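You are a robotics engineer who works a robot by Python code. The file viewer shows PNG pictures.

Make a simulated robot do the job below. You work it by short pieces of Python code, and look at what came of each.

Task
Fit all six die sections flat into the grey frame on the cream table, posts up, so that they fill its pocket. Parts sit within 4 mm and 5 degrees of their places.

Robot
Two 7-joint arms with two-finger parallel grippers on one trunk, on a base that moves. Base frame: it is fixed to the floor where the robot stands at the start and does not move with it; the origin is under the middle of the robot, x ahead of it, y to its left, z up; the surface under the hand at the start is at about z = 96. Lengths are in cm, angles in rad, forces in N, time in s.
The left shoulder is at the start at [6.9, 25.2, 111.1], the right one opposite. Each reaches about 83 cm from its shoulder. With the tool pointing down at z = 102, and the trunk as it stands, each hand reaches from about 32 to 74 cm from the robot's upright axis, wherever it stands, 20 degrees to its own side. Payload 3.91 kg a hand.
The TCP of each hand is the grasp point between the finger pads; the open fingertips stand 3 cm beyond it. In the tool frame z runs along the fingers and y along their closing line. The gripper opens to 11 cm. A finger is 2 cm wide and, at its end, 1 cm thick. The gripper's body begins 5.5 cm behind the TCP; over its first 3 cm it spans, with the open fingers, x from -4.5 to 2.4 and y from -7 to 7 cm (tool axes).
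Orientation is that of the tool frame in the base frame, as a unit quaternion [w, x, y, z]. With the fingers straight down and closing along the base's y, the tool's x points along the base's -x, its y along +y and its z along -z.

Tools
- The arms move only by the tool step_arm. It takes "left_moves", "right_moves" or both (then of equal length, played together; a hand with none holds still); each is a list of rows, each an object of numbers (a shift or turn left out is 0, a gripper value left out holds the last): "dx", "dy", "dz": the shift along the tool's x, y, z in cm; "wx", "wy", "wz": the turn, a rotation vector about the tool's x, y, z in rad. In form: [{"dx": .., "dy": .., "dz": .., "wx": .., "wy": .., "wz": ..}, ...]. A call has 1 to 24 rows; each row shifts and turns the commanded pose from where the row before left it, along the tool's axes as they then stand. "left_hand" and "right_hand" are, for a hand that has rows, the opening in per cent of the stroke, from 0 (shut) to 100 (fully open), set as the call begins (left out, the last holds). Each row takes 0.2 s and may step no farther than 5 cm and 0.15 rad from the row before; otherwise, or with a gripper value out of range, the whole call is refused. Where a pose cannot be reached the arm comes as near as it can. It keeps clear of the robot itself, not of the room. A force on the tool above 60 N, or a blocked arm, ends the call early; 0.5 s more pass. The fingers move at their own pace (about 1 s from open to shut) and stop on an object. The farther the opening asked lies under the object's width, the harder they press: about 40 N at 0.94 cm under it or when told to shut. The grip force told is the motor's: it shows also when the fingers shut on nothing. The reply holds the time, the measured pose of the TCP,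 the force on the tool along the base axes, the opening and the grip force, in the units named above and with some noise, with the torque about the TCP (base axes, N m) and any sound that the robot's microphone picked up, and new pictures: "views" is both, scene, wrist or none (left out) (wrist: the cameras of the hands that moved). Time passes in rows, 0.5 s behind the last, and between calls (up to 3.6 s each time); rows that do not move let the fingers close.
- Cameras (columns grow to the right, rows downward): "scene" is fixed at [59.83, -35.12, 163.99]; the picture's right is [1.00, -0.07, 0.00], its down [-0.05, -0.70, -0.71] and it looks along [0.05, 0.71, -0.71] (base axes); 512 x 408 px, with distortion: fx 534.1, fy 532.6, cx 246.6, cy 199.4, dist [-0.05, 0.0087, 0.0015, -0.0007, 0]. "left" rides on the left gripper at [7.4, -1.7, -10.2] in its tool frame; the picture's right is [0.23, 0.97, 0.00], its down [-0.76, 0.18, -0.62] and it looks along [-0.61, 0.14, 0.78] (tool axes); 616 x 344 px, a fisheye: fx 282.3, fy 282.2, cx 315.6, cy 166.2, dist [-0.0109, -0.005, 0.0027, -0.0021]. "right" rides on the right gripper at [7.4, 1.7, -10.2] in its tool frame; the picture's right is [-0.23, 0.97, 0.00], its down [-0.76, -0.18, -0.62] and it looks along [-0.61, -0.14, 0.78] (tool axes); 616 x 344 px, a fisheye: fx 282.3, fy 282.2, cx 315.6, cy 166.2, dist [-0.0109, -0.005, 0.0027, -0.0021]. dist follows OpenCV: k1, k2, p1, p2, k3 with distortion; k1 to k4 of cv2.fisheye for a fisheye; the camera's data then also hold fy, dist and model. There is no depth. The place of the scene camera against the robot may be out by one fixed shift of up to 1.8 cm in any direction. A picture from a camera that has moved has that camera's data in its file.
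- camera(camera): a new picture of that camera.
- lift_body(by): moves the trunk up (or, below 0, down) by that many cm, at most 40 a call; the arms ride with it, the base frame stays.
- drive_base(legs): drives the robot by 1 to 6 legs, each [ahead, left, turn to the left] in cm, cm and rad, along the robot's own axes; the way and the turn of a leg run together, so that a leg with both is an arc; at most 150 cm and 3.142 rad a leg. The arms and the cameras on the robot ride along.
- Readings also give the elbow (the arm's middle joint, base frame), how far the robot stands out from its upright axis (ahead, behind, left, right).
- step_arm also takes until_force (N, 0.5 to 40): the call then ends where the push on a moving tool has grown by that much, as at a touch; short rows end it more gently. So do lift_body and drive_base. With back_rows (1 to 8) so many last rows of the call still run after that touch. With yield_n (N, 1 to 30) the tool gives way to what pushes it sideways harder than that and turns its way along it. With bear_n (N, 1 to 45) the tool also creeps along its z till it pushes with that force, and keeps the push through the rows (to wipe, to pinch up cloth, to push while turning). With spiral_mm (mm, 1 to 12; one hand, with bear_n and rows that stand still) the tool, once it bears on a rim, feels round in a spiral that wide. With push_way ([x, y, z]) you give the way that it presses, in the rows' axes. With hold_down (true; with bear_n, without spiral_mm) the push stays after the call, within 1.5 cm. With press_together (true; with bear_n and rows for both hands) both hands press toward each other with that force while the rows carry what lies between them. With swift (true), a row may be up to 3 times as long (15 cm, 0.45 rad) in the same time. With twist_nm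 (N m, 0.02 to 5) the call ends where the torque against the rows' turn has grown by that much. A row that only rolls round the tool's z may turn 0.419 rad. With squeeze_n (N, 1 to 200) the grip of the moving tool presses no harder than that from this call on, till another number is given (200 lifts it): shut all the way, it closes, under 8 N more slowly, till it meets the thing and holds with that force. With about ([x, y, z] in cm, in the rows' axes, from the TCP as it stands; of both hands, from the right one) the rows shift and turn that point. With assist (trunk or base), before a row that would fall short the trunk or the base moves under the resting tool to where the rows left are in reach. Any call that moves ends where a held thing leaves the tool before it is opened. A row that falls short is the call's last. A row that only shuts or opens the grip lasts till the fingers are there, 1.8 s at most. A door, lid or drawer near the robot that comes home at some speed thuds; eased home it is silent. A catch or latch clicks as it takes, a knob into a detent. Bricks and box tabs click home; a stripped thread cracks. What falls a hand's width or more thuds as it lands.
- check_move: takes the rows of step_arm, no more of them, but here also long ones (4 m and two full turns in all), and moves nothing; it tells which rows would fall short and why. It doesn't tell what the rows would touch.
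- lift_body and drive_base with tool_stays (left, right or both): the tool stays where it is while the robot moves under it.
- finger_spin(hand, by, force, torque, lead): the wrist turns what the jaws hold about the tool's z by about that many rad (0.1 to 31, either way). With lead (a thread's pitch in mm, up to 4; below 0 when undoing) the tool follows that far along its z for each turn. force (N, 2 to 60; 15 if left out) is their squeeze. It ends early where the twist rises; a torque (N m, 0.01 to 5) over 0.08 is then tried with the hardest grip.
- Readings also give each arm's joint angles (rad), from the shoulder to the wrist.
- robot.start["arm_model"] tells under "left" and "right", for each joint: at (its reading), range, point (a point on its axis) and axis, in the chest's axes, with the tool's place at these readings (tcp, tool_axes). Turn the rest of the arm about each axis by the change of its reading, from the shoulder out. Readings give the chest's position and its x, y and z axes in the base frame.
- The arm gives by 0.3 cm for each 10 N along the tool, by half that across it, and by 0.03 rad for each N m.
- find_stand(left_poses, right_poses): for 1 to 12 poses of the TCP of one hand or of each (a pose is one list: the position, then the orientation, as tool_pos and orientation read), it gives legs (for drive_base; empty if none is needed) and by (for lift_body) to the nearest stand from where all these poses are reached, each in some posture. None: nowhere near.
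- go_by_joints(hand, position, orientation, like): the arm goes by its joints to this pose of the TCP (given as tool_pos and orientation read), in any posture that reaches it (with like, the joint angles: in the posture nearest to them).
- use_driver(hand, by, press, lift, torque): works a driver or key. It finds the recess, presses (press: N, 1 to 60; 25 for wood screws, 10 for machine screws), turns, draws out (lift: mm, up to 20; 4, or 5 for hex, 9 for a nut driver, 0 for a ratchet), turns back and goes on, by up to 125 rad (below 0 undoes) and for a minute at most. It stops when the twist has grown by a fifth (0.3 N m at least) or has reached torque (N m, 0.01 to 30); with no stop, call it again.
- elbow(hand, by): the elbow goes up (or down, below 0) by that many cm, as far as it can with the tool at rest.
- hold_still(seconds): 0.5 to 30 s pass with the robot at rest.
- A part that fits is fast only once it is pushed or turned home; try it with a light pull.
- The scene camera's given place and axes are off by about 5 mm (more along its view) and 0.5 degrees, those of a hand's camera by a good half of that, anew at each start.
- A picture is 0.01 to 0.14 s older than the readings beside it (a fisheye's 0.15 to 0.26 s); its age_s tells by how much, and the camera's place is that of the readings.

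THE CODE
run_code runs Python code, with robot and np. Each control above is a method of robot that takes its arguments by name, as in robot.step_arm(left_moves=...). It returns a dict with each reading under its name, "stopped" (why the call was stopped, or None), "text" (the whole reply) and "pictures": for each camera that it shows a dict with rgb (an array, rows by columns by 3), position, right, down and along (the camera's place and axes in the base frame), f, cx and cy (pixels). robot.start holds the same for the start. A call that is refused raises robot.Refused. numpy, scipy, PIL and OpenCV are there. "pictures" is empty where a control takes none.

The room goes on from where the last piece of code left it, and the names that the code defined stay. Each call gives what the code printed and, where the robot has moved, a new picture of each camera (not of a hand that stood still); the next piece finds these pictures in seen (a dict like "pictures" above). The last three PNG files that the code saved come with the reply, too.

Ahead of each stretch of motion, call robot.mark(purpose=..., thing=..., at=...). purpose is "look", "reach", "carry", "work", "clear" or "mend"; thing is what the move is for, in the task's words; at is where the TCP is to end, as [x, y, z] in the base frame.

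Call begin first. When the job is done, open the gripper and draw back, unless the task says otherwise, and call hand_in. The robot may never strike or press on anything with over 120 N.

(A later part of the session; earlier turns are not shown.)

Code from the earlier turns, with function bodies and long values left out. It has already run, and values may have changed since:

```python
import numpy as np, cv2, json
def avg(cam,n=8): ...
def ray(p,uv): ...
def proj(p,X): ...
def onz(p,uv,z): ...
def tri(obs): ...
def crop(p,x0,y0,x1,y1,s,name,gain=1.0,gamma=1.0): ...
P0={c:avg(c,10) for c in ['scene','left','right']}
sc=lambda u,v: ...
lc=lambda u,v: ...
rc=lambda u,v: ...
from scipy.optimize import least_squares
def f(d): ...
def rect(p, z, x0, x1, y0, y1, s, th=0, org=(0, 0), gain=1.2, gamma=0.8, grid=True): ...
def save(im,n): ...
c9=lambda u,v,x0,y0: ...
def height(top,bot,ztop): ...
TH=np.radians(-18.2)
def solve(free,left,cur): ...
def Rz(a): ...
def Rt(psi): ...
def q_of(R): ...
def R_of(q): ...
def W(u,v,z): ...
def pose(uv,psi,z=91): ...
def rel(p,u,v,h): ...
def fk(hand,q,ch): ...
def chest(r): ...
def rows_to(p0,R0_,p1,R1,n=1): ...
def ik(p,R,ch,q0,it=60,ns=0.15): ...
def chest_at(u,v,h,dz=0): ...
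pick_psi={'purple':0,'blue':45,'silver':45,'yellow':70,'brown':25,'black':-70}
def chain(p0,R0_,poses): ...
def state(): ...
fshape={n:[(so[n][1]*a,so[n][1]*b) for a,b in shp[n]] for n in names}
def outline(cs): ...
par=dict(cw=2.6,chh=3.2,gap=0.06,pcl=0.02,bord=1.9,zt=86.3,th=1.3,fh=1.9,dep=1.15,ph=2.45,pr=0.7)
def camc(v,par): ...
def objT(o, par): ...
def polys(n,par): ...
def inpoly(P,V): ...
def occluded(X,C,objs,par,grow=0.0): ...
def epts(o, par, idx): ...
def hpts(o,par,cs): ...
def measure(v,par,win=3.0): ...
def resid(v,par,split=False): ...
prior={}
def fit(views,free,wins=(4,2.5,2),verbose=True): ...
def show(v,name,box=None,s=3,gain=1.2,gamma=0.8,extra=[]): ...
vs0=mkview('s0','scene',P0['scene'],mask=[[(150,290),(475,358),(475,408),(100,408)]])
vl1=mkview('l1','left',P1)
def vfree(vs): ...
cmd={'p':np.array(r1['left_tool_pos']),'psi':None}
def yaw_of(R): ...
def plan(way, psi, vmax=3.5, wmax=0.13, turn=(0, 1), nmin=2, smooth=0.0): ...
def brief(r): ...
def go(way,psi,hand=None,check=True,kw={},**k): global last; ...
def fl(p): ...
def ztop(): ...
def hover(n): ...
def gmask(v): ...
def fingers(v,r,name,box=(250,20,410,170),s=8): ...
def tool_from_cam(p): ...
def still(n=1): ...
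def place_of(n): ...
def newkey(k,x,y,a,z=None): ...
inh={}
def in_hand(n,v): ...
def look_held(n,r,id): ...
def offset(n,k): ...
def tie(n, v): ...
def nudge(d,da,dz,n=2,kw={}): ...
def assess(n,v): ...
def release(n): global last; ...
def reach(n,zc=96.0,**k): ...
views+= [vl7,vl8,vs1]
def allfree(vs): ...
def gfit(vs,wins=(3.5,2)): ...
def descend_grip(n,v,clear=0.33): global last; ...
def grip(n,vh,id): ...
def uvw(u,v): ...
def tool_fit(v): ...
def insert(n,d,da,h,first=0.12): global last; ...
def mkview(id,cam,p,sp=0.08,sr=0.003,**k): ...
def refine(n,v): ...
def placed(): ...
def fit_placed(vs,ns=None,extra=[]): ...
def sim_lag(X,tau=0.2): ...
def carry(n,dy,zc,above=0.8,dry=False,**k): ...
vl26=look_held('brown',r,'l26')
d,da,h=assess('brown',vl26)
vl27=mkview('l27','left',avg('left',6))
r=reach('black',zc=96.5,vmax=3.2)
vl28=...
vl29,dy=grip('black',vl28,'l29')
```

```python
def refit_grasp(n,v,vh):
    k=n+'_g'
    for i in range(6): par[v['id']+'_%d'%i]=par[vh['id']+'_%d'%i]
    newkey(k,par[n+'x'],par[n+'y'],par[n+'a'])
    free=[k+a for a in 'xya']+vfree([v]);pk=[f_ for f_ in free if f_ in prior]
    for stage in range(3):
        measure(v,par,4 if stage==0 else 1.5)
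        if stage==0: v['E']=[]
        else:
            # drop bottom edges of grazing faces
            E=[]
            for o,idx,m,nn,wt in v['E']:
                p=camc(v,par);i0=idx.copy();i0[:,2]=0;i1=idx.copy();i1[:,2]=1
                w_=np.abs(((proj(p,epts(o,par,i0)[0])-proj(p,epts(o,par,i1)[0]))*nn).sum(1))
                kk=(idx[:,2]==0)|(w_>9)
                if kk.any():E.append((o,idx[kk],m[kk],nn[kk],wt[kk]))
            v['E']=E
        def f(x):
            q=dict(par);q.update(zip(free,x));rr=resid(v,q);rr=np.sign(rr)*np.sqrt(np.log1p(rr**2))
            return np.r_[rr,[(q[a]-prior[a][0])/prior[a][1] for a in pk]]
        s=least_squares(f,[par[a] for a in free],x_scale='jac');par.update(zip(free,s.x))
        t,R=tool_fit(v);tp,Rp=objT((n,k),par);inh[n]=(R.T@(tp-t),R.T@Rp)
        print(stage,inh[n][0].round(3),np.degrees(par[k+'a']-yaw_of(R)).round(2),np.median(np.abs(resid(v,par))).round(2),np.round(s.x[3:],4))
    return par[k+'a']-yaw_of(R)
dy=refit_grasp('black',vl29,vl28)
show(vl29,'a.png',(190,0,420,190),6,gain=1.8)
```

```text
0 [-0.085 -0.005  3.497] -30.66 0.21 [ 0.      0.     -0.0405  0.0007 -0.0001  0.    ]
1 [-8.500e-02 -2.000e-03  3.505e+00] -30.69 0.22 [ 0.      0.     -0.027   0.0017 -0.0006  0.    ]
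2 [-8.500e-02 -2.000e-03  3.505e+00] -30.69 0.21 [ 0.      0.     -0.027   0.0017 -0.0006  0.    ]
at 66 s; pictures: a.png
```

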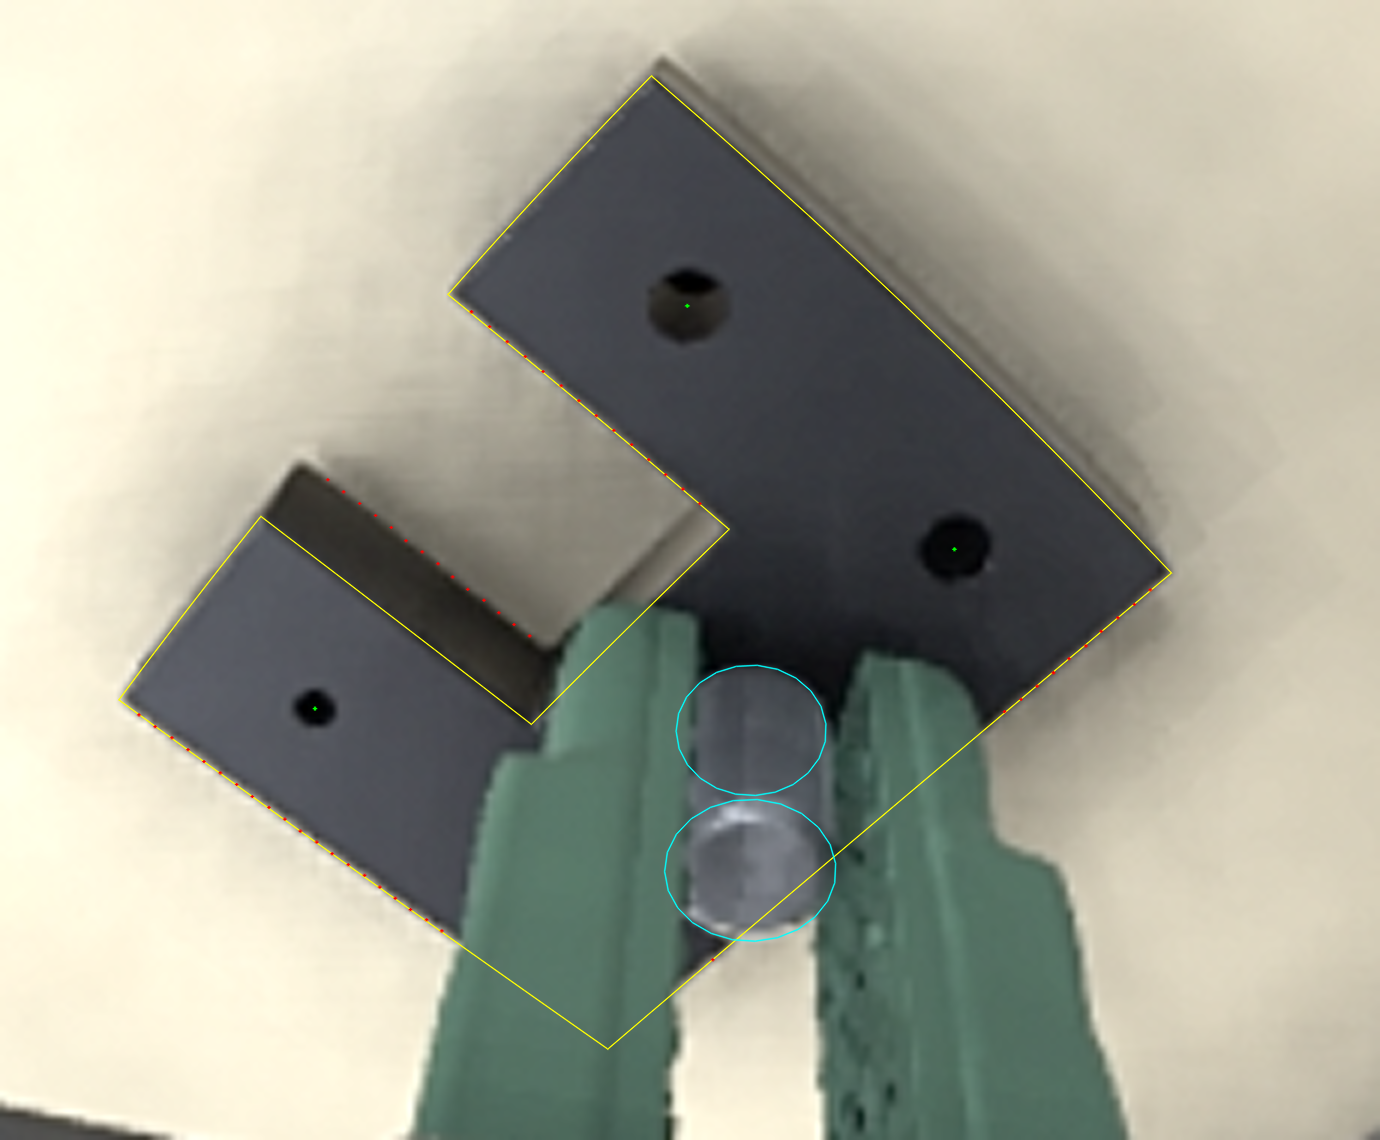

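```python
r=carry('black',dy,98.2,vmax=3.2,turn=(0.13,0.75))
if r:
    vl30=look_held('black',r,'l30');d,da,h=assess('black',vl30);print(d,da,h,tool_fit(vl30)[0].round(3))
    fit_placed([vl30])
    show(vl30,'a.png',(60,0,580,250),3,gain=1.6)
```

```text
rows 24 side error at post height 0.21
stop None pos [65.69, 44.36, 93.78] cmd [65.68 44.29 93.73] yaw 30.13 tilt [-0.0046  0.0055] F [-0.3, 0.0, -4.6] T [0.03, -0.02, -0.01] open 1.32 40.0 q [-0.597, 1.157, 1.299, 2.22, 1.522, -1.817, 1.286] chest [12.41, 25.08, 112.16]
  | left joints allow a turn about the tool's z of: [4.189, -1.745]
black offset (u,v) mm [-0.55  2.74] deg -0.54 top over rim 2.504 tilt deg [-0.42 -0.07]
black offset (u,v) mm [-0.7   2.37] deg -0.25 top over rim 2.581 tilt deg [ 0.51 -0.12]
tied residual px [('f', 0.11, 249), ('purple_in', 0.37, 12), ('silver_in', 0.35, 52), ('blue_in', 0.48, 17), ('brown_in', 0.24, 59), ('black_l30h', 0.2, 90), ('yellow', 0.25, 14), ('silver_in', 0.49, 4), ('black_l30h', 0.24, 2)]
[0.00926373 0.24650231] -0.00438260676597757 1.02382835464805 [65.703 44.515 93.95 ]
purple offset (u,v) mm [0.07 0.01] deg -0.18 top over rim 0.385 tilt deg [0. 0.]
silver offset (u,v) mm [-0.27  0.65] deg -0.33 top over rim 0.385 tilt deg [0. 0.]
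blue offset (u,v) mm [0.23 0.28] deg 0.33 top over rim 0.385 tilt deg [0. 0.]
brown offset (u,v) mm [0.28 0.22] deg 0.49 top over rim 0.385 tilt deg [0. 0.]
at 71 s; pictures: scene, left, a.png
```

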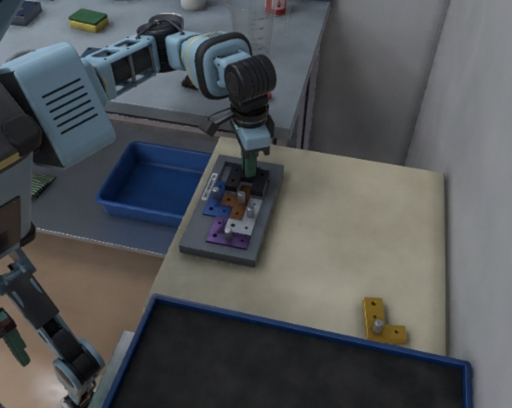

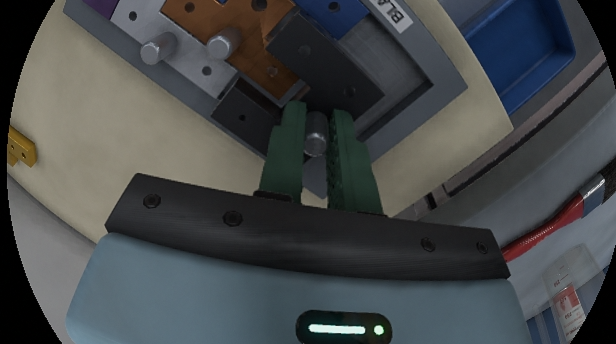

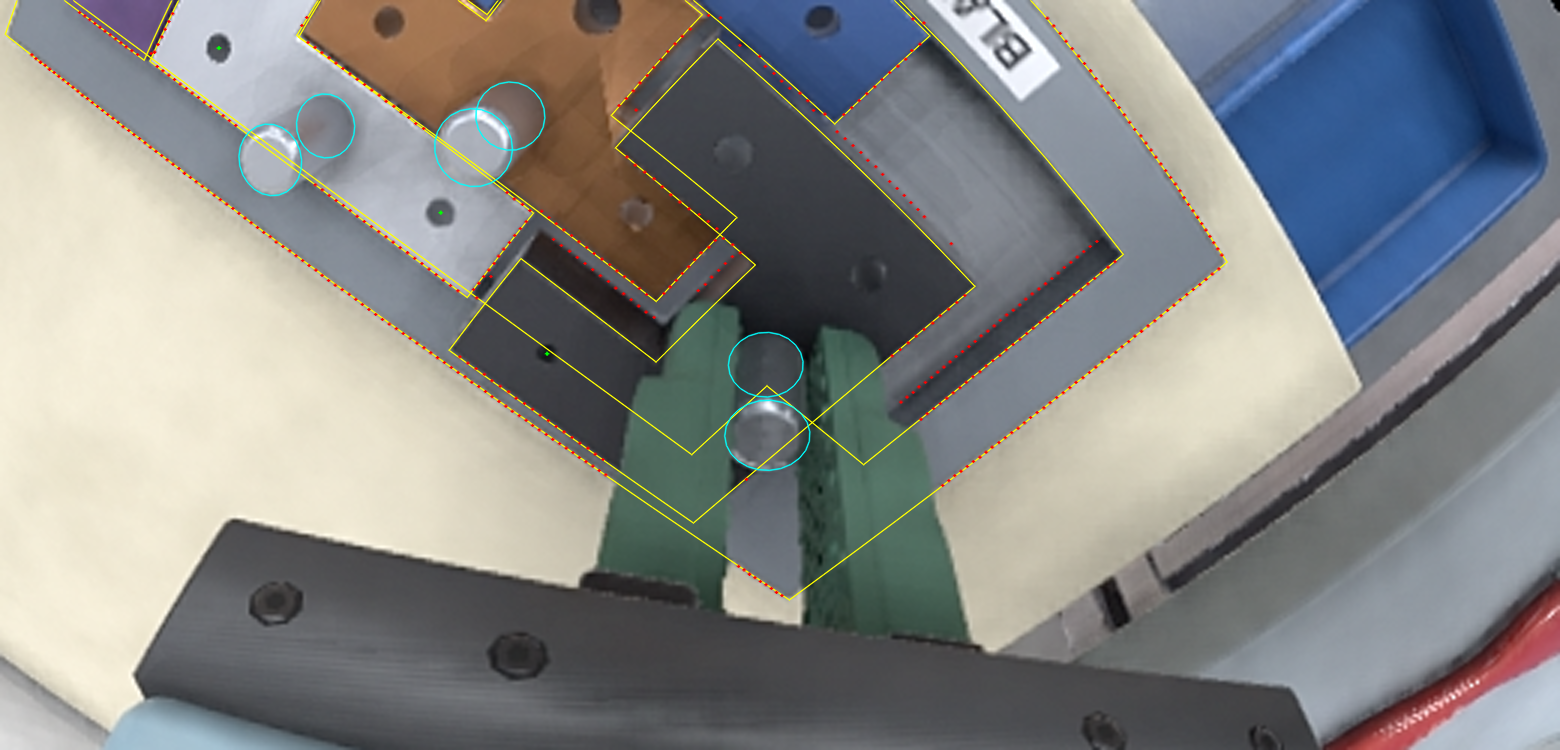

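```python
def bottom(n,v):
    t,R=objT((n,v['k']+'t'),par);b=t-R[:,2]*par['th'];d=b[:2]-place_of(n)
    print('bottom offset (u,v) mm',(10*Rz(-par['fa'])[:2,:2]@d).round(2));return d
d,da,h=assess('black',vl30);d=bottom('black',vl30)
r=nudge(d-uvw(0,0.35),da,-(h-0.7),n=3)
vl31=look_held('black',r,'l31');d,da,h=assess('black',vl31);d=bottom('black',vl31);print(d,da,h,tool_fit(vl31)[0].round(3))
fit_placed([vl31,vl30,vl27]);d,da,h=assess('black',vl31);d=bottom('black',vl31)
show(vl31,'a.png',(130,0,480,210),4,gain=1.8)
```

```text
black offset (u,v) mm [-0.38  3.02] deg -0.74 top over rim 2.462 tilt deg [-0.48 -0.19]
black offset (u,v) mm [-0.74  2.6 ] deg -0.24 top over rim 2.56 tilt deg [ 0.49 -0.19]
tied residual px [('f', 0.07, 249), ('purple_in', 0.02, 12), ('silver_in', 0.08, 52), ('blue_in', 0.13, 20), ('brown_in', 0.23, 59), ('black_l30h', 0.19, 89), ('yellow', 0.18, 14), ('silver_in', 0.14, 4), ('black_l30h', 0.24, 2)]
bottom offset (u,v) mm [-0.73  2.74]
stop None pos [65.71, 44.13, 93.52] cmd [65.67 44.04 93.42] yaw 30.13 tilt [-0.0026  0.0058] F [0.5, -0.1, -5.0] T [0.04, 0.01, 0.01] open 1.32 39.6 q [-0.599, 1.161, 1.29, 2.22, 1.517, -1.808, 1.29] chest [12.4, 25.08, 112.16]
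  | left joints allow a turn about the tool's z of: [4.189, -1.571]
black offset (u,v) mm [-0.22  1.04] deg -0.11 top over rim 2.302 tilt deg [-0.22 -0.05]
black offset (u,v) mm [0.04 0.87] deg -0.18 top over rim 2.32 tilt deg [ 0.47 -0.24]
tied residual px [('f', 0.07, 248), ('purple_in', 0.09, 12), ('silver_in', 0.05, 52), ('blue_in', 0.09, 28), ('brown_in', 0.2, 59), ('black_l31h', 0.23, 93), ('yellow', 0.87, 13), ('silver_in', 0.12, 4), ('black_l31h', 0.29, 2)]
bottom offset (u,v) mm [0.06 1.01]
[0.03774767 0.09384957] -0.0030775823315258855 0.761978564328889 [65.718 44.352 93.688]
purple offset (u,v) mm [0.28 0.15] deg -0.41 top over rim 0.385 tilt deg [0. 0.]
silver offset (u,v) mm [-0.2   0.54] deg -0.27 top over rim 0.385 tilt deg [0. 0.]
blue offset (u,v) mm [0.24 0.17] deg 0.36 top over rim 0.385 tilt deg [0. 0.]
brown offset (u,v) mm [0.26 0.2 ] deg 0.48 top over rim 0.385 tilt deg [0. 0.]
black offset (u,v) mm [-0.22  0.98] deg -0.12 top over rim 2.307 tilt deg [-0.24 -0.04]
black offset (u,v) mm [0.04 0.8 ] deg -0.18 top over rim 2.326 tilt deg [ 0.48 -0.22]
tied residual px [('f', 0.08, 248), ('purple_in', 0.27, 12), ('silver_in', 0.11, 52), ('blue_in', 0.14, 27), ('brown_in', 0.16, 59), ('black_l31h', 0.22, 92), ('yellow', 0.82, 13), ('silver_in', 0.11, 4), ('black_l31h', 0.29, 2)]
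bottom offset (u,v) mm [0.06 0.95]
at 72 s; pictures: scene, a.png
```

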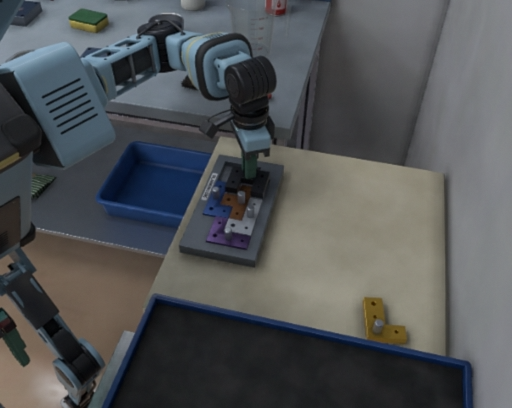

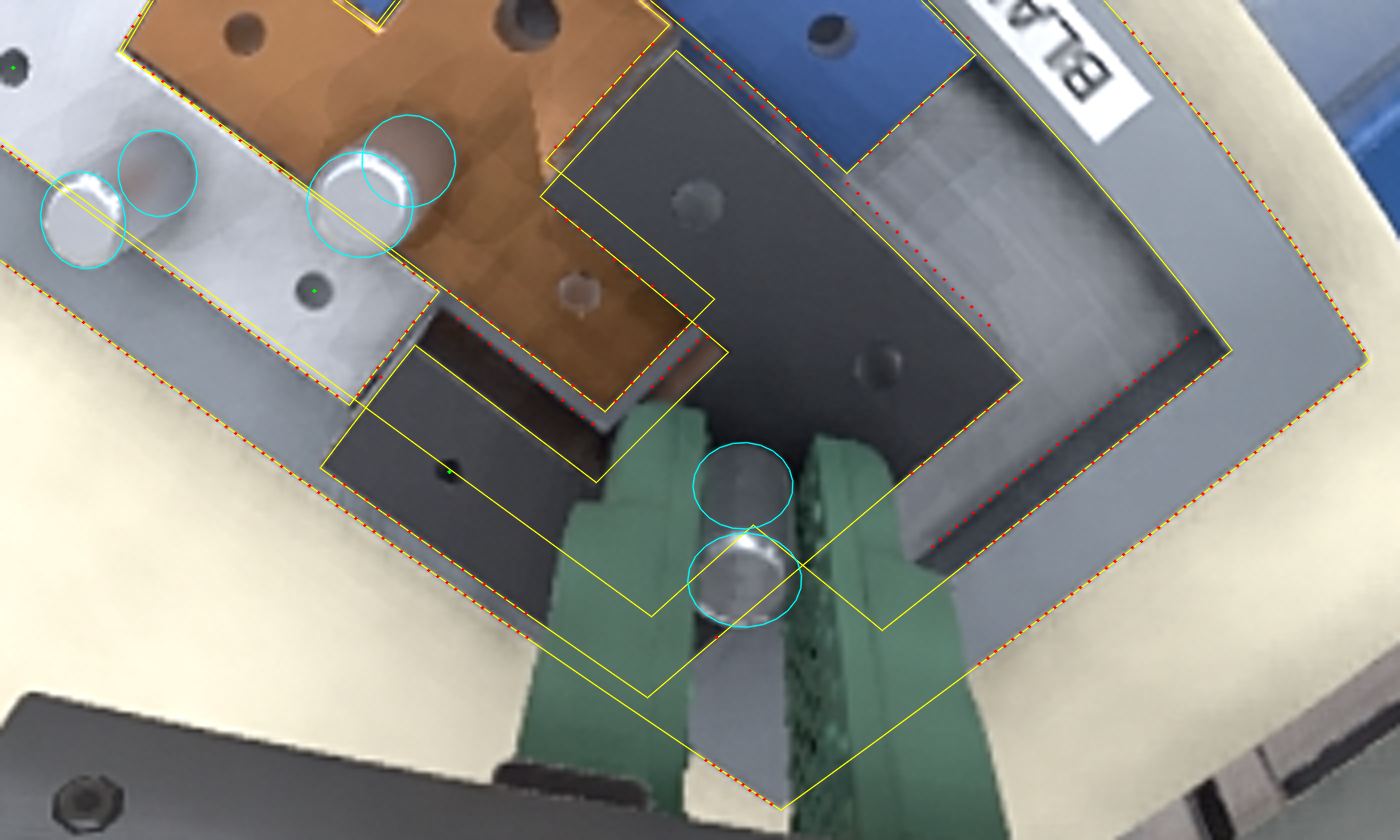

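```python
r=insert('black',d-uvw(0,0.25),da,h,first=0.1)
vl32=look_held('black',r,'l32');d,da,h=assess('black',vl32);print(d,da,h,'floor at',-par['dep'],tool_fit(vl32)[0].round(3))
show(vl32,'a.png',(130,0,480,210),4,gain=1.8)
```

```text
stop stopped in row 10 (left hand): the force on the tool changed by as much as was asked; the commanded pose now lies on the row's line, as far along as the tool got pos [65.47, 44.14, 91.86] cmd [65.64 43.97 91.86] yaw 30.6 tilt [-0.0042  0.0016] F [-0.2, 0.9, -4.7] T [0.03, 0.01, 0.02] open 1.32 40.3 q [-0.606, 1.148, 1.237, 2.224, 1.482, -1.758, 1.292] chest [12.39, 25.08, 112.16]
  | left joints allow a turn about the tool's z of: [4.189, -1.745]
  | stopped in row 10 (left hand): the force on the tool changed by as much as was asked; the commanded pose now lies on the row's line, as far along as the tool got
went down 1.56 of 1.94
black offset (u,v) mm [ 0.08 -0.22] deg 0.73 top over rim 0.372 tilt deg [0.37 0.6 ]
black offset (u,v) mm [ 0.14 -0.17] deg 0.39 top over rim 0.348 tilt deg [ 0.2  -0.25]
tied residual px [('f', 0.12, 230), ('purple_in', 0.26, 9), ('silver_in', 0.19, 54), ('blue_in', 0.27, 35), ('brown_in', 0.62, 56), ('black_l32h', 0.26, 49), ('yellow', 1.59, 6), ('silver_in', 0.68, 4), ('blue_in', 1.87, 2), ('brown_in', 1.43, 4), ('black_l32h', 1.43, 4)]
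[ 0.00792534 -0.02097229] 0.006852137795578361 -1.2091475437383639 floor at -1.172687684443312 [65.694 44.266 91.717]
at 75 s; pictures: scene, left, a.png
```

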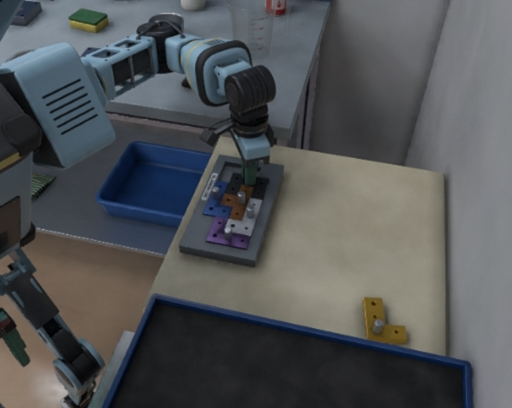

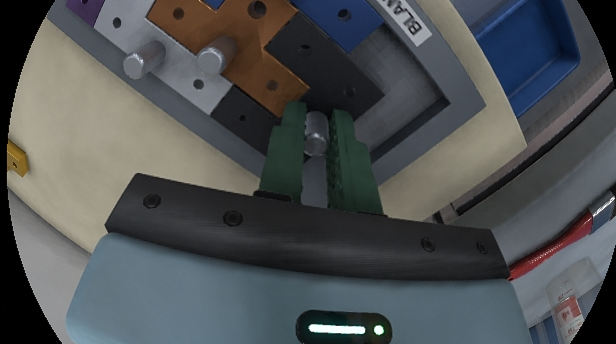

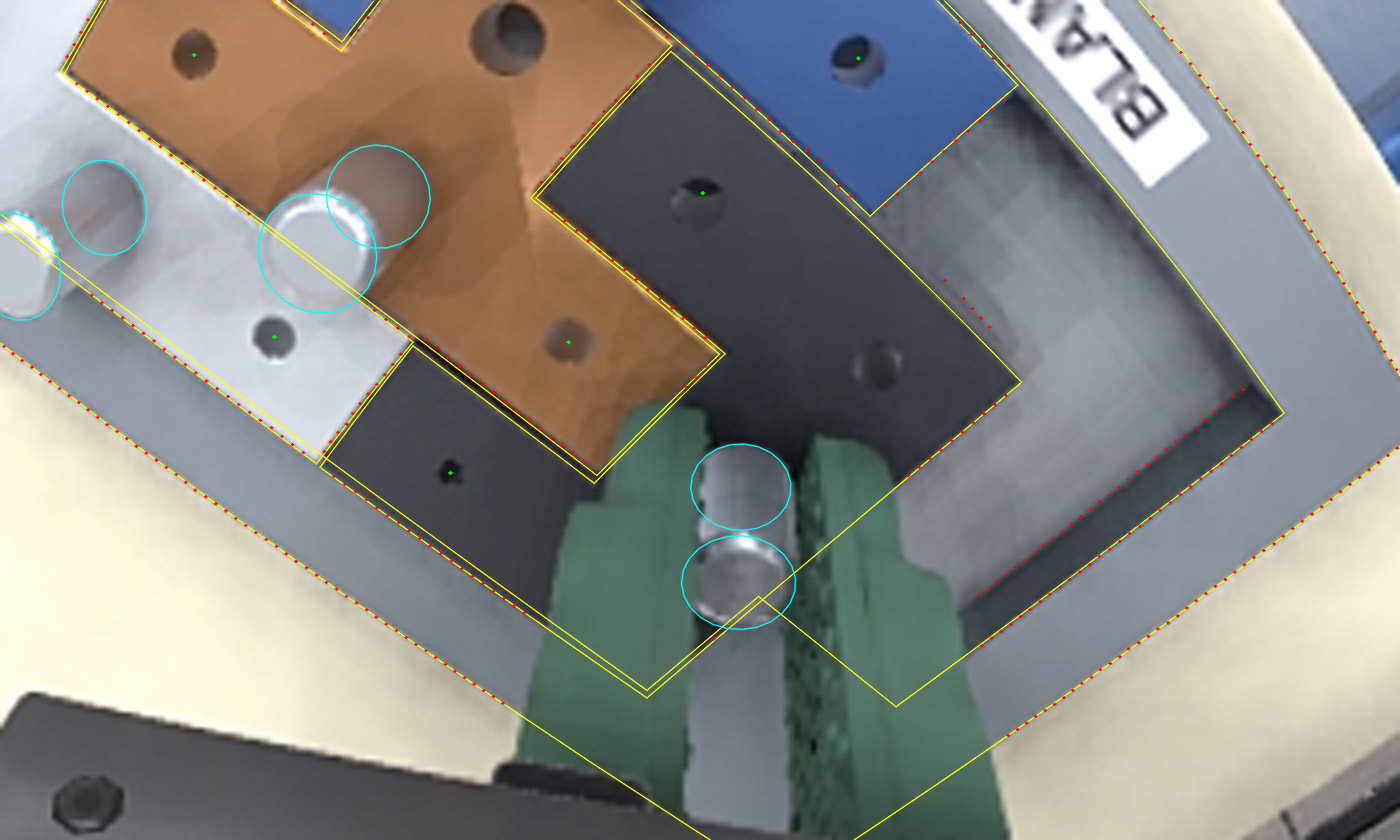

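```python
print('rim corner',tri([(camc(vs0,par),(154,294)),(P0['right'],(509,95)),(camc(vl1,par),(141,11))]))
pick_psi['yellow']=-80
r=release('black')
vl33=mkview('l33','left',avg('left',6));fit_placed([vl33])
assert r['left_opening']>2.6
# whole remaining path, by computation only
yp=hover('yellow');yq=np.r_[place_of('yellow'),98]
A=lambda a:Rt(TH+np.radians(a))
print(robot.check_move(left_moves=chain(cmd['p'],cmd['R'],[(cmd['p']+[0,0,4.5],cmd['R']),(yp,A(-80)),(yp-[0,0,4.7],A(-80)),(yp+[0,0,3],A(-80)),(yq,A(-179)),(yq-[0,0,6.5],A(-179))]))['text'])
```

```text
rim corner (array([48.97954466, 11.67992134, 96.92423064]), [array([ 0.5, -0.5]), array([-1.2,  0.6]), array([-0.5, -1.2])])
stop None pos [65.48, 44.14, 91.87] cmd [65.64 43.97 91.86] yaw 30.6 tilt [-0.0042  0.0016] F [0.6, -0.5, 0.5] T [0.04, 0.06, -0.02] open 3.05 0.0 q [-0.606, 1.15, 1.236, 2.222, 1.482, -1.758, 1.292] chest [12.37, 25.07, 112.17]
  | left joints allow a turn about the tool's z of: [4.189, -1.745]
purple offset (u,v) mm [-0.13  0.15] deg -0.31 top over rim 0.385 tilt deg [0. 0.]
silver offset (u,v) mm [-0.31 -0.16] deg -0.11 top over rim 0.385 tilt deg [0. 0.]
blue offset (u,v) mm [0.19 0.39] deg 1.2 top over rim 0.385 tilt deg [0. 0.]
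brown offset (u,v) mm [-0.04 -0.12] deg 0.81 top over rim 0.385 tilt deg [0. 0.]
black offset (u,v) mm [ 0.06 -0.67] deg 0.16 top over rim 0.385 tilt deg [0. 0.]
every row is in reach
at 76 s; pictures: scene, left
```

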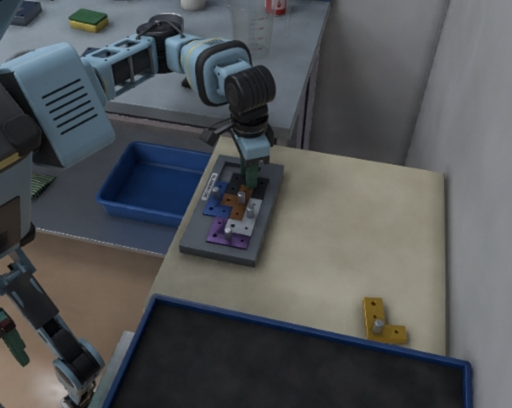

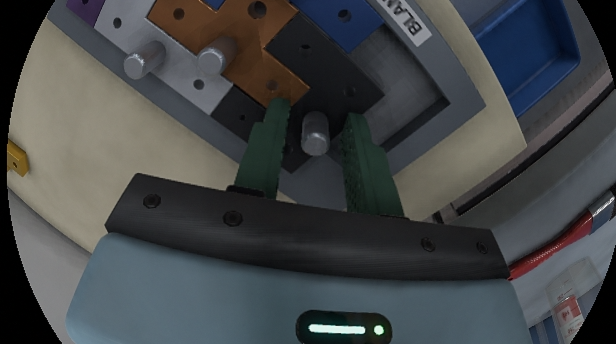

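```python
r=reach('yellow',zc=96.8,vmax=3.4)
if r:
    print(r['left_elbow'])
    vl34=mkview('l34','left',avg('left',8));vl34['r']=r
    refine('yellow',vl34)
    show(vl34,'a.png',s=2)
    vs3=mkview('s3','scene',avg('scene',6));show(vs3,'b.png',(170,145,470,385),4)
```

```text
stop None pos [83.22, 8.55, 94.96] cmd [83.52  8.55 95.24] yaw -80.4 tilt [-0.0026  0.003 ] F [-0.5, 0.2, 0.2] T [0.04, -0.03, -0.02] open 3.05 0.0 q [-0.897, 2.492, 1.258, 0.853, 1.81, -1.51, -0.723] chest [12.3, 25.05, 112.29]
  | left joints allow a turn about the tool's z of: [2.269, -3.665]
[64.26, 32.33, 115.32]
yellowx=83.527(0.045) yellowy=8.576(0.045) yellowa=1.419(0.003)
med res px [('l34', 0.14, 67)]
[-0.0265 -0.0618 -0.0285 -0.0013  0.001   0.0011]
at 80 s; pictures: scene, left, a.png, b.png
```

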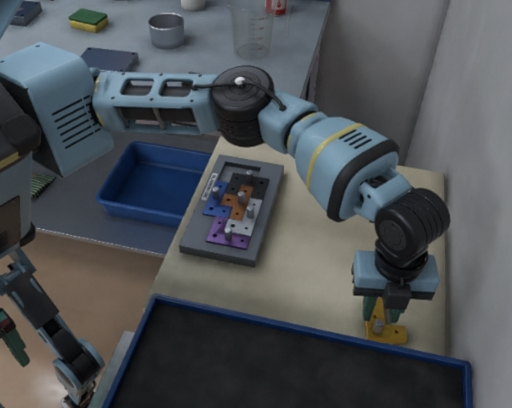

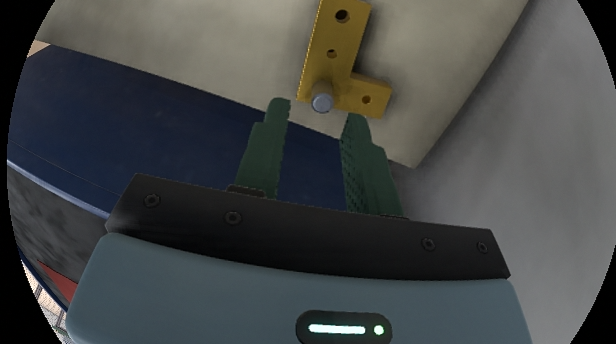

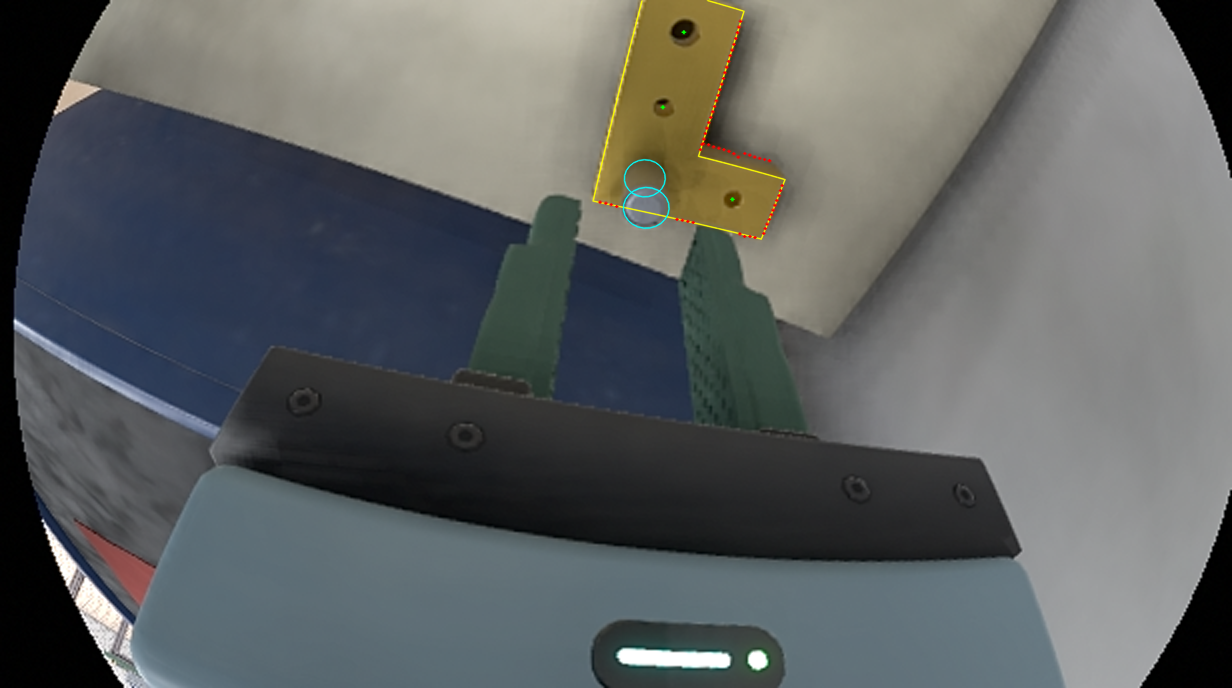

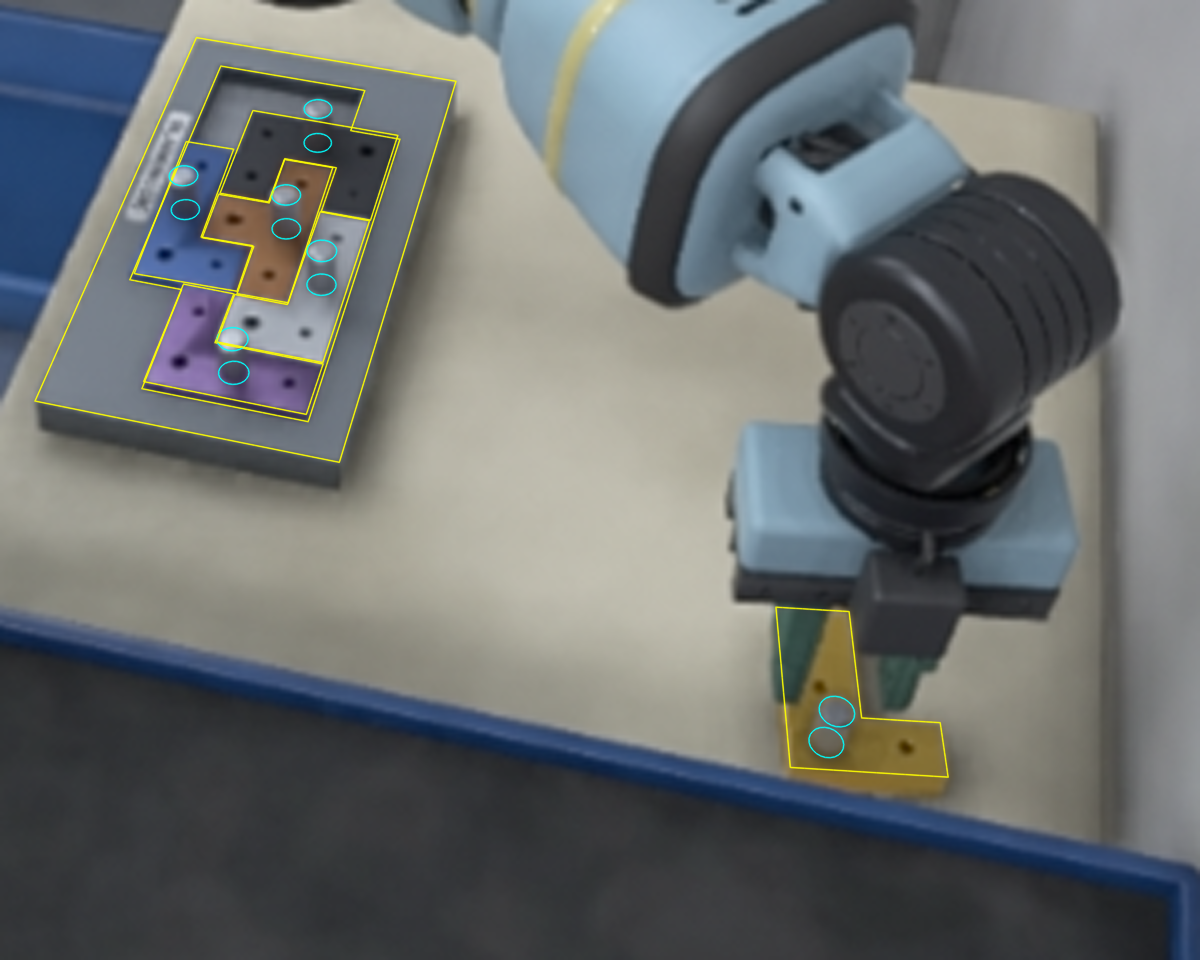

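```python
n='yellow'
t,R=tool_fit(vl34);goal=np.array([par[n+'x'],par[n+'y'],ztop()+3.33])
err=t-cmd['p'];print('err',err.round(2))
robot.mark(purpose='reach',thing='yellow die section',at=fl(goal))
r=go([goal-0.75*err],yaw_of(cmd['R']),vmax=1.4,kw=dict(until_force=8))
if r and not r['stopped']:
    r=robot.step_arm(left_moves=still(1),left_hand=0);brief(r)
    vl35=mkview('l35','left',avg('left',8));vl35['r']=r
    vl35['objs']=[o if o[0]!=n else (n,n+'_g') for o in vl35['objs']];views.append(vl35)
    dy=refit_grasp(n,vl35,vl34)
    show(vl35,'a.png',(220,0,450,190),6,gain=1.5)
```

```text
err [-0.43 -0.15 -0.28]
stop None pos [83.61, 8.71, 90.61] cmd [83.85  8.69 90.78] yaw -80.15 tilt [0.0004 0.0056] F [-0.3, 0.7, 0.2] T [0.01, -0.01, 0.0] open 3.05 0.8 q [-0.969, 2.492, 1.243, 0.838, 1.808, -1.431, -0.737] chest [12.3, 25.05, 112.29]
  | left joints allow a turn about the tool's z of: [2.269, -3.665]
stop None pos [83.58, 8.7, 90.62] cmd [83.85  8.69 90.78] yaw -80.15 tilt [0.0002 0.0028] F [-1.1, 0.1, 2.2] T [-0.1, -0.16, 0.0] open 1.32 40.3 q [-0.969, 2.492, 1.244, 0.838, 1.808, -1.431, -0.737] chest [12.28, 25.05, 112.29]
  | left joints allow a turn about the tool's z of: [2.269, -3.665]
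0 [-0.035 -0.021  3.426] 179.94 0.1 [ 0.      0.     -0.0289  0.0004  0.0002  0.    ]
1 [-0.111  0.036  3.428] 179.93 0.14 [ 0.      0.     -0.0296  0.0001  0.0002  0.    ]
2 [-0.115  0.035  3.43 ] 179.92 0.16 [ 0.      0.     -0.0271  0.0001  0.0002  0.    ]
at 83 s; pictures: scene, left, a.png
```

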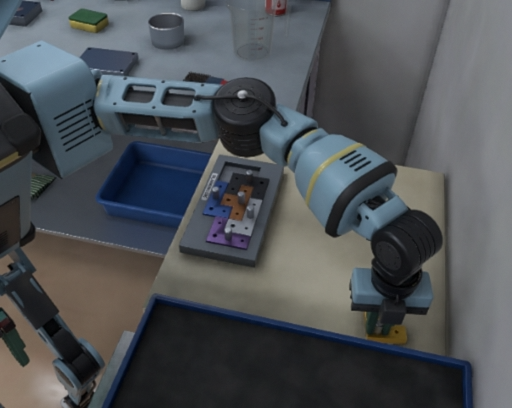

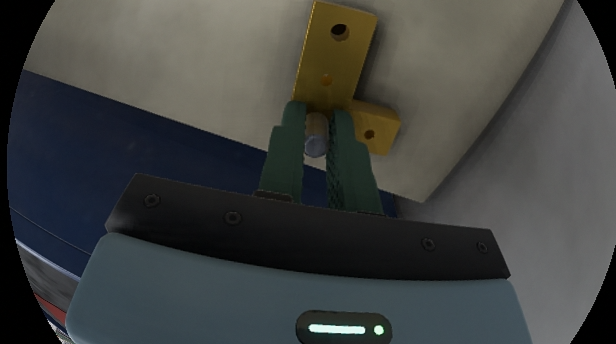

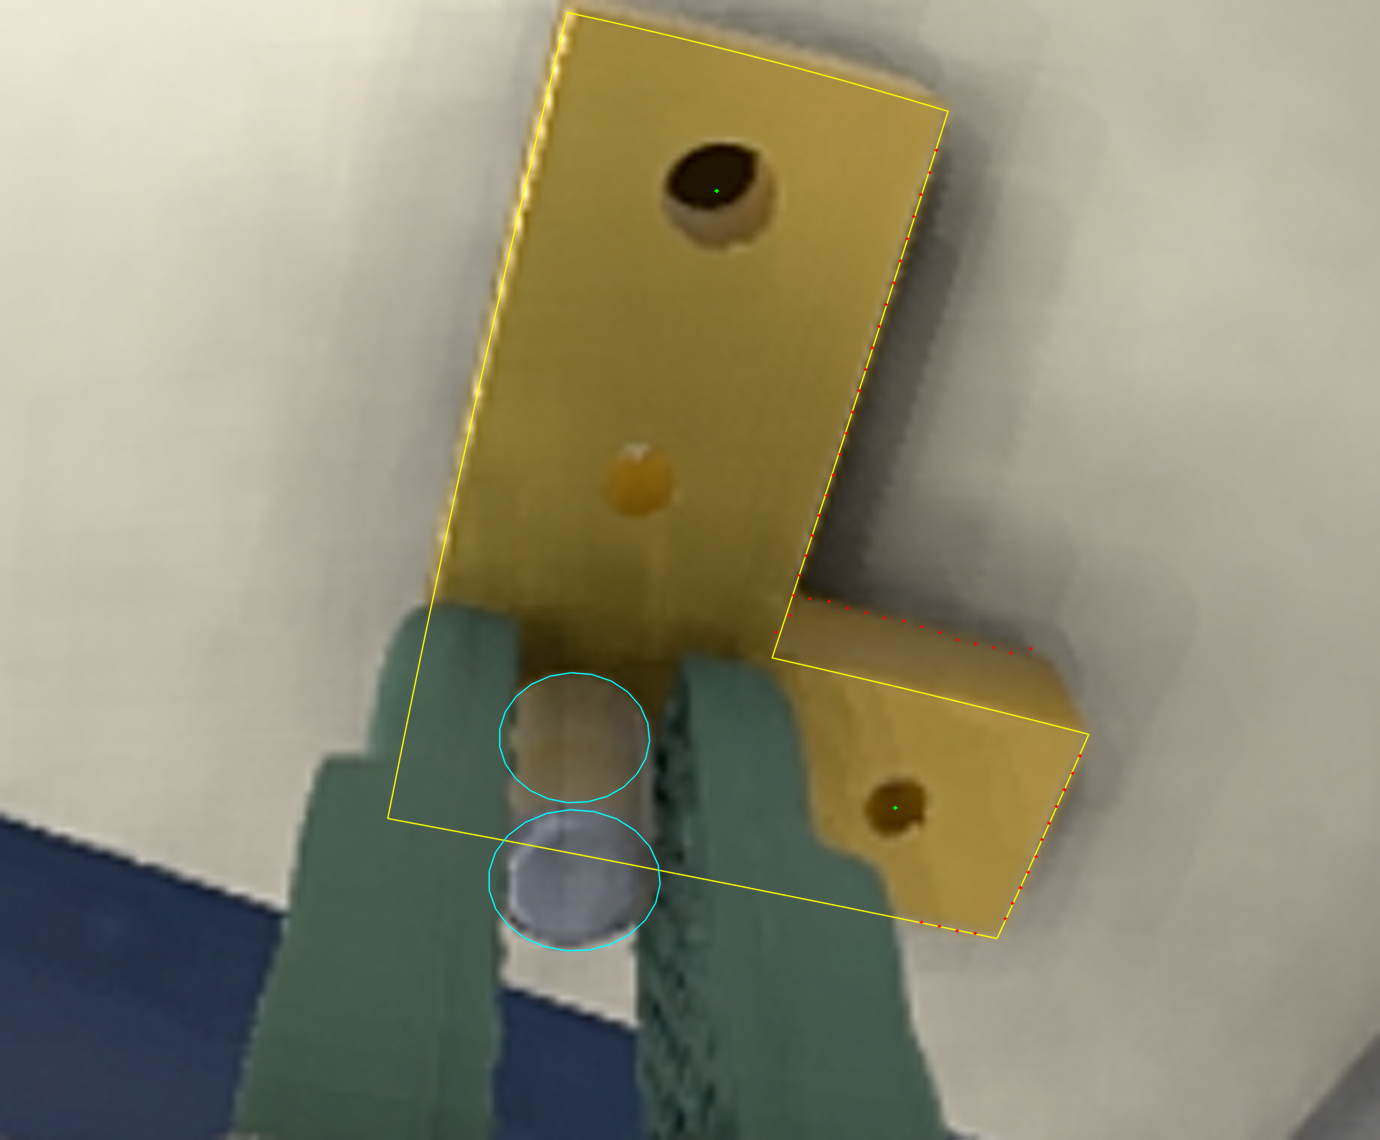

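```python
def manual_fit(n,v,k,holes,free,keepE=True,win=1.5):
    measure(v,par,win)
    E=[]
    for o,idx,m,nn,wt in v['E']:
        kk=(idx[:,2]==0)|(o[0]=='frame')
        if kk.any():E.append((o,idx[kk],m[kk],nn[kk],wt[kk]))
    v['E']=E if keepE else []
    v['H']=[h_ for h_ in v['H'] if h_[0][0]!=n]+[((n,k),list(holes),np.array(list(holes.values())))]
    pk=[f_ for f_ in free if f_ in prior]
    def f(x):
        q=dict(par);q.update(zip(free,x));rr=resid(v,q);rr=np.sign(rr)*np.sqrt(np.log1p(rr**2))
        return np.r_[rr,[(q[a]-prior[a][0])/prior[a][1] for a in pk]]
    s=least_squares(f,[par[a] for a in free],x_scale='jac');par.update(zip(free,s.x))
    print('hole res px',(resid(v,par,True)[-1]*0.3).round(2),'edge',[np.round(np.median(x)*0.6,2) for x in resid(v,par,True)[:-1]])
px=lambda u,v_:((u+.5)/6-.5+220,(v_+.5)/6-.5)
print(fshape['yellow'])
YH={(2,0):px(720,195),(1,0):px(640,480),(0,-1):px(895,807)}
for keep in (False,True):
    manual_fit('yellow',vl35,'yellow_g',YH,['yellow_g'+a for a in 'xya']+vfree([vl35]),keep)
    t,R=tool_fit(vl35);tp,Rp=objT(('yellow','yellow_g'),par);inh['yellow']=(R.T@(tp-t),R.T@Rp);dy=par['yellow_ga']-yaw_of(R)
    print(inh['yellow'][0].round(3),np.degrees(dy))
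show(vl35,'a.png',(220,0,450,190),6,gain=1.5)
crop(vl35['p'],280,0,410,170,8,'b.png',1.5,0.8)
```

```text
[(0, 0), (1, 0), (2, 0), (0, -1)]
hole res px [ 0.02  0.06  0.03  0.05 -0.06 -0.38] edge []
[-0.059 -0.012  3.388] 179.6467096944962
hole res px [ 0.25  0.1   0.29  0.17  0.3  -0.23] edge [np.float64(0.03)]
[-5.400e-02  2.000e-03  3.364e+00] 179.72210757250699
at 83 s; pictures: a.png, b.png
```

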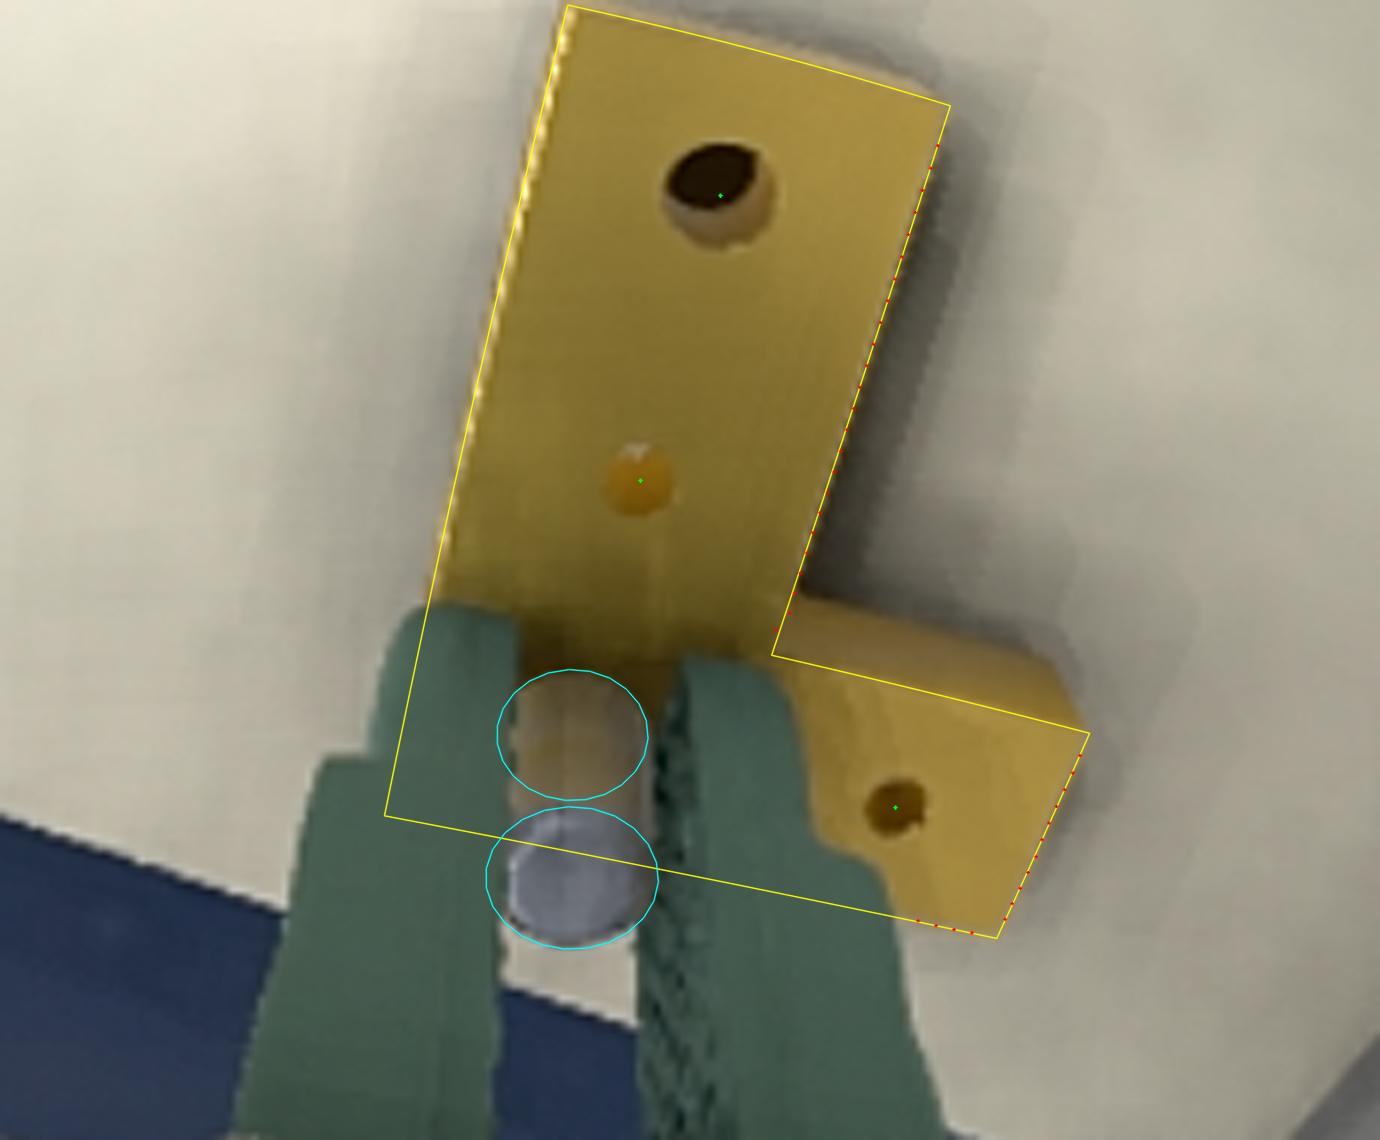

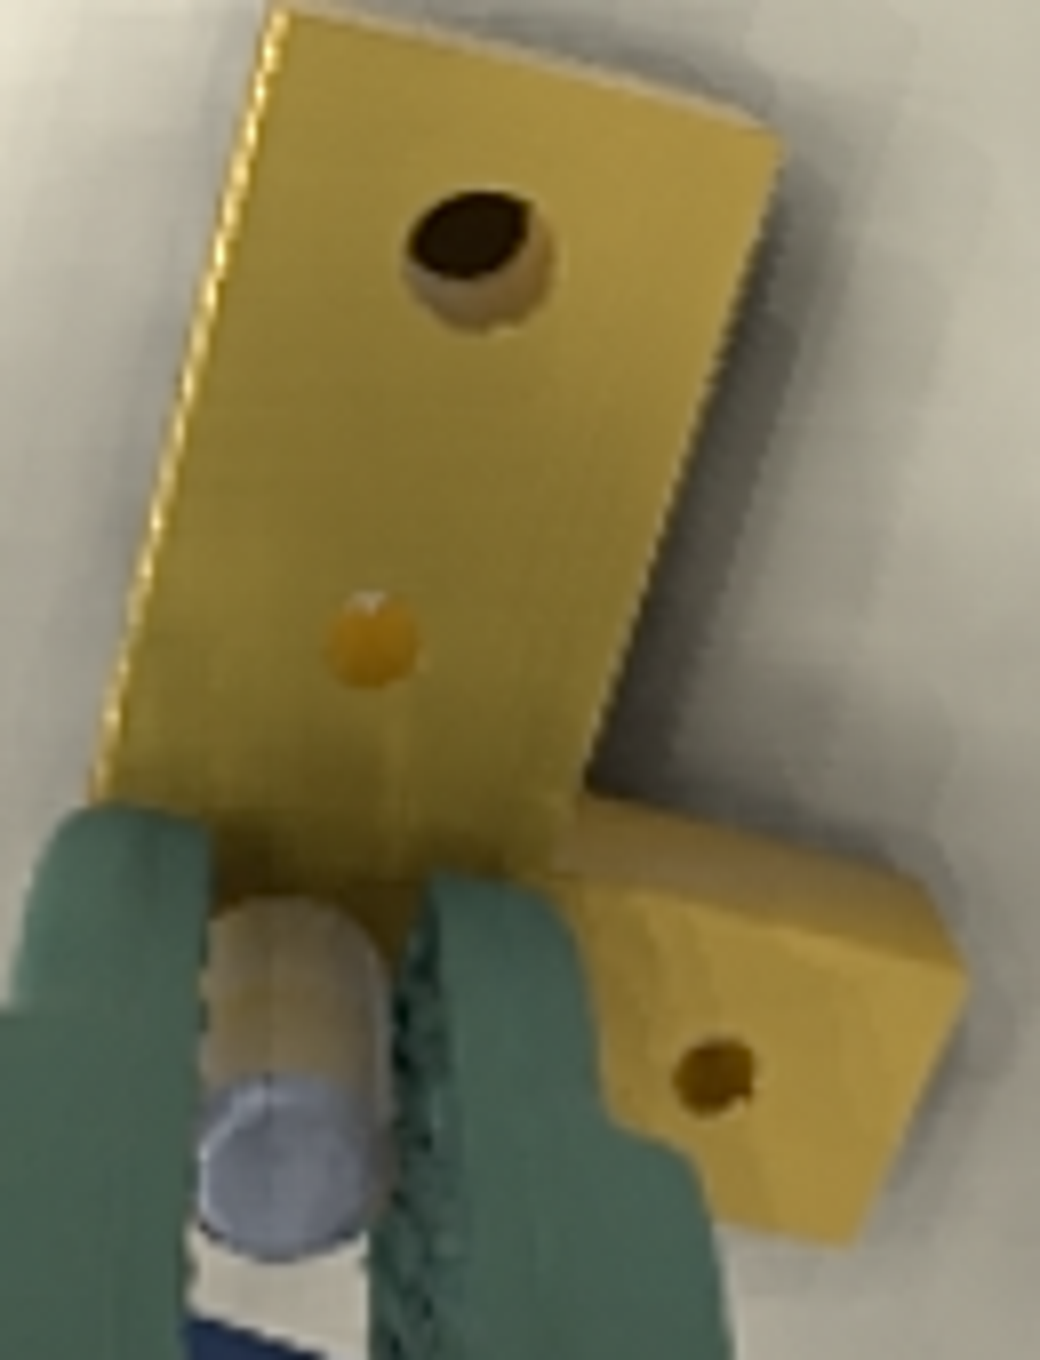

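```python
carry('yellow',dy,98.4,dry=True,vmax=3.5,turn=(0.2,0.78))
r=carry('yellow',dy,98.4,vmax=3.5,turn=(0.2,0.78))
if r:
    print(r['left_elbow'])
    vl36=look_held('yellow',r,'l36');d,da,h=assess('yellow',vl36);print(d,da,h,tool_fit(vl36)[0].round(3))
    fit_placed([vl36])
    show(vl36,'a.png',(180,0,616,220),3,gain=1.6)
    crop(vl36['p'],280,0,410,170,8,'b.png',1.5,0.8)
```

```text
rows 24 side error at post height 0.32
rows 24 side error at post height 0.32
at 83 s; pictures: none, as the robot has not moved
```

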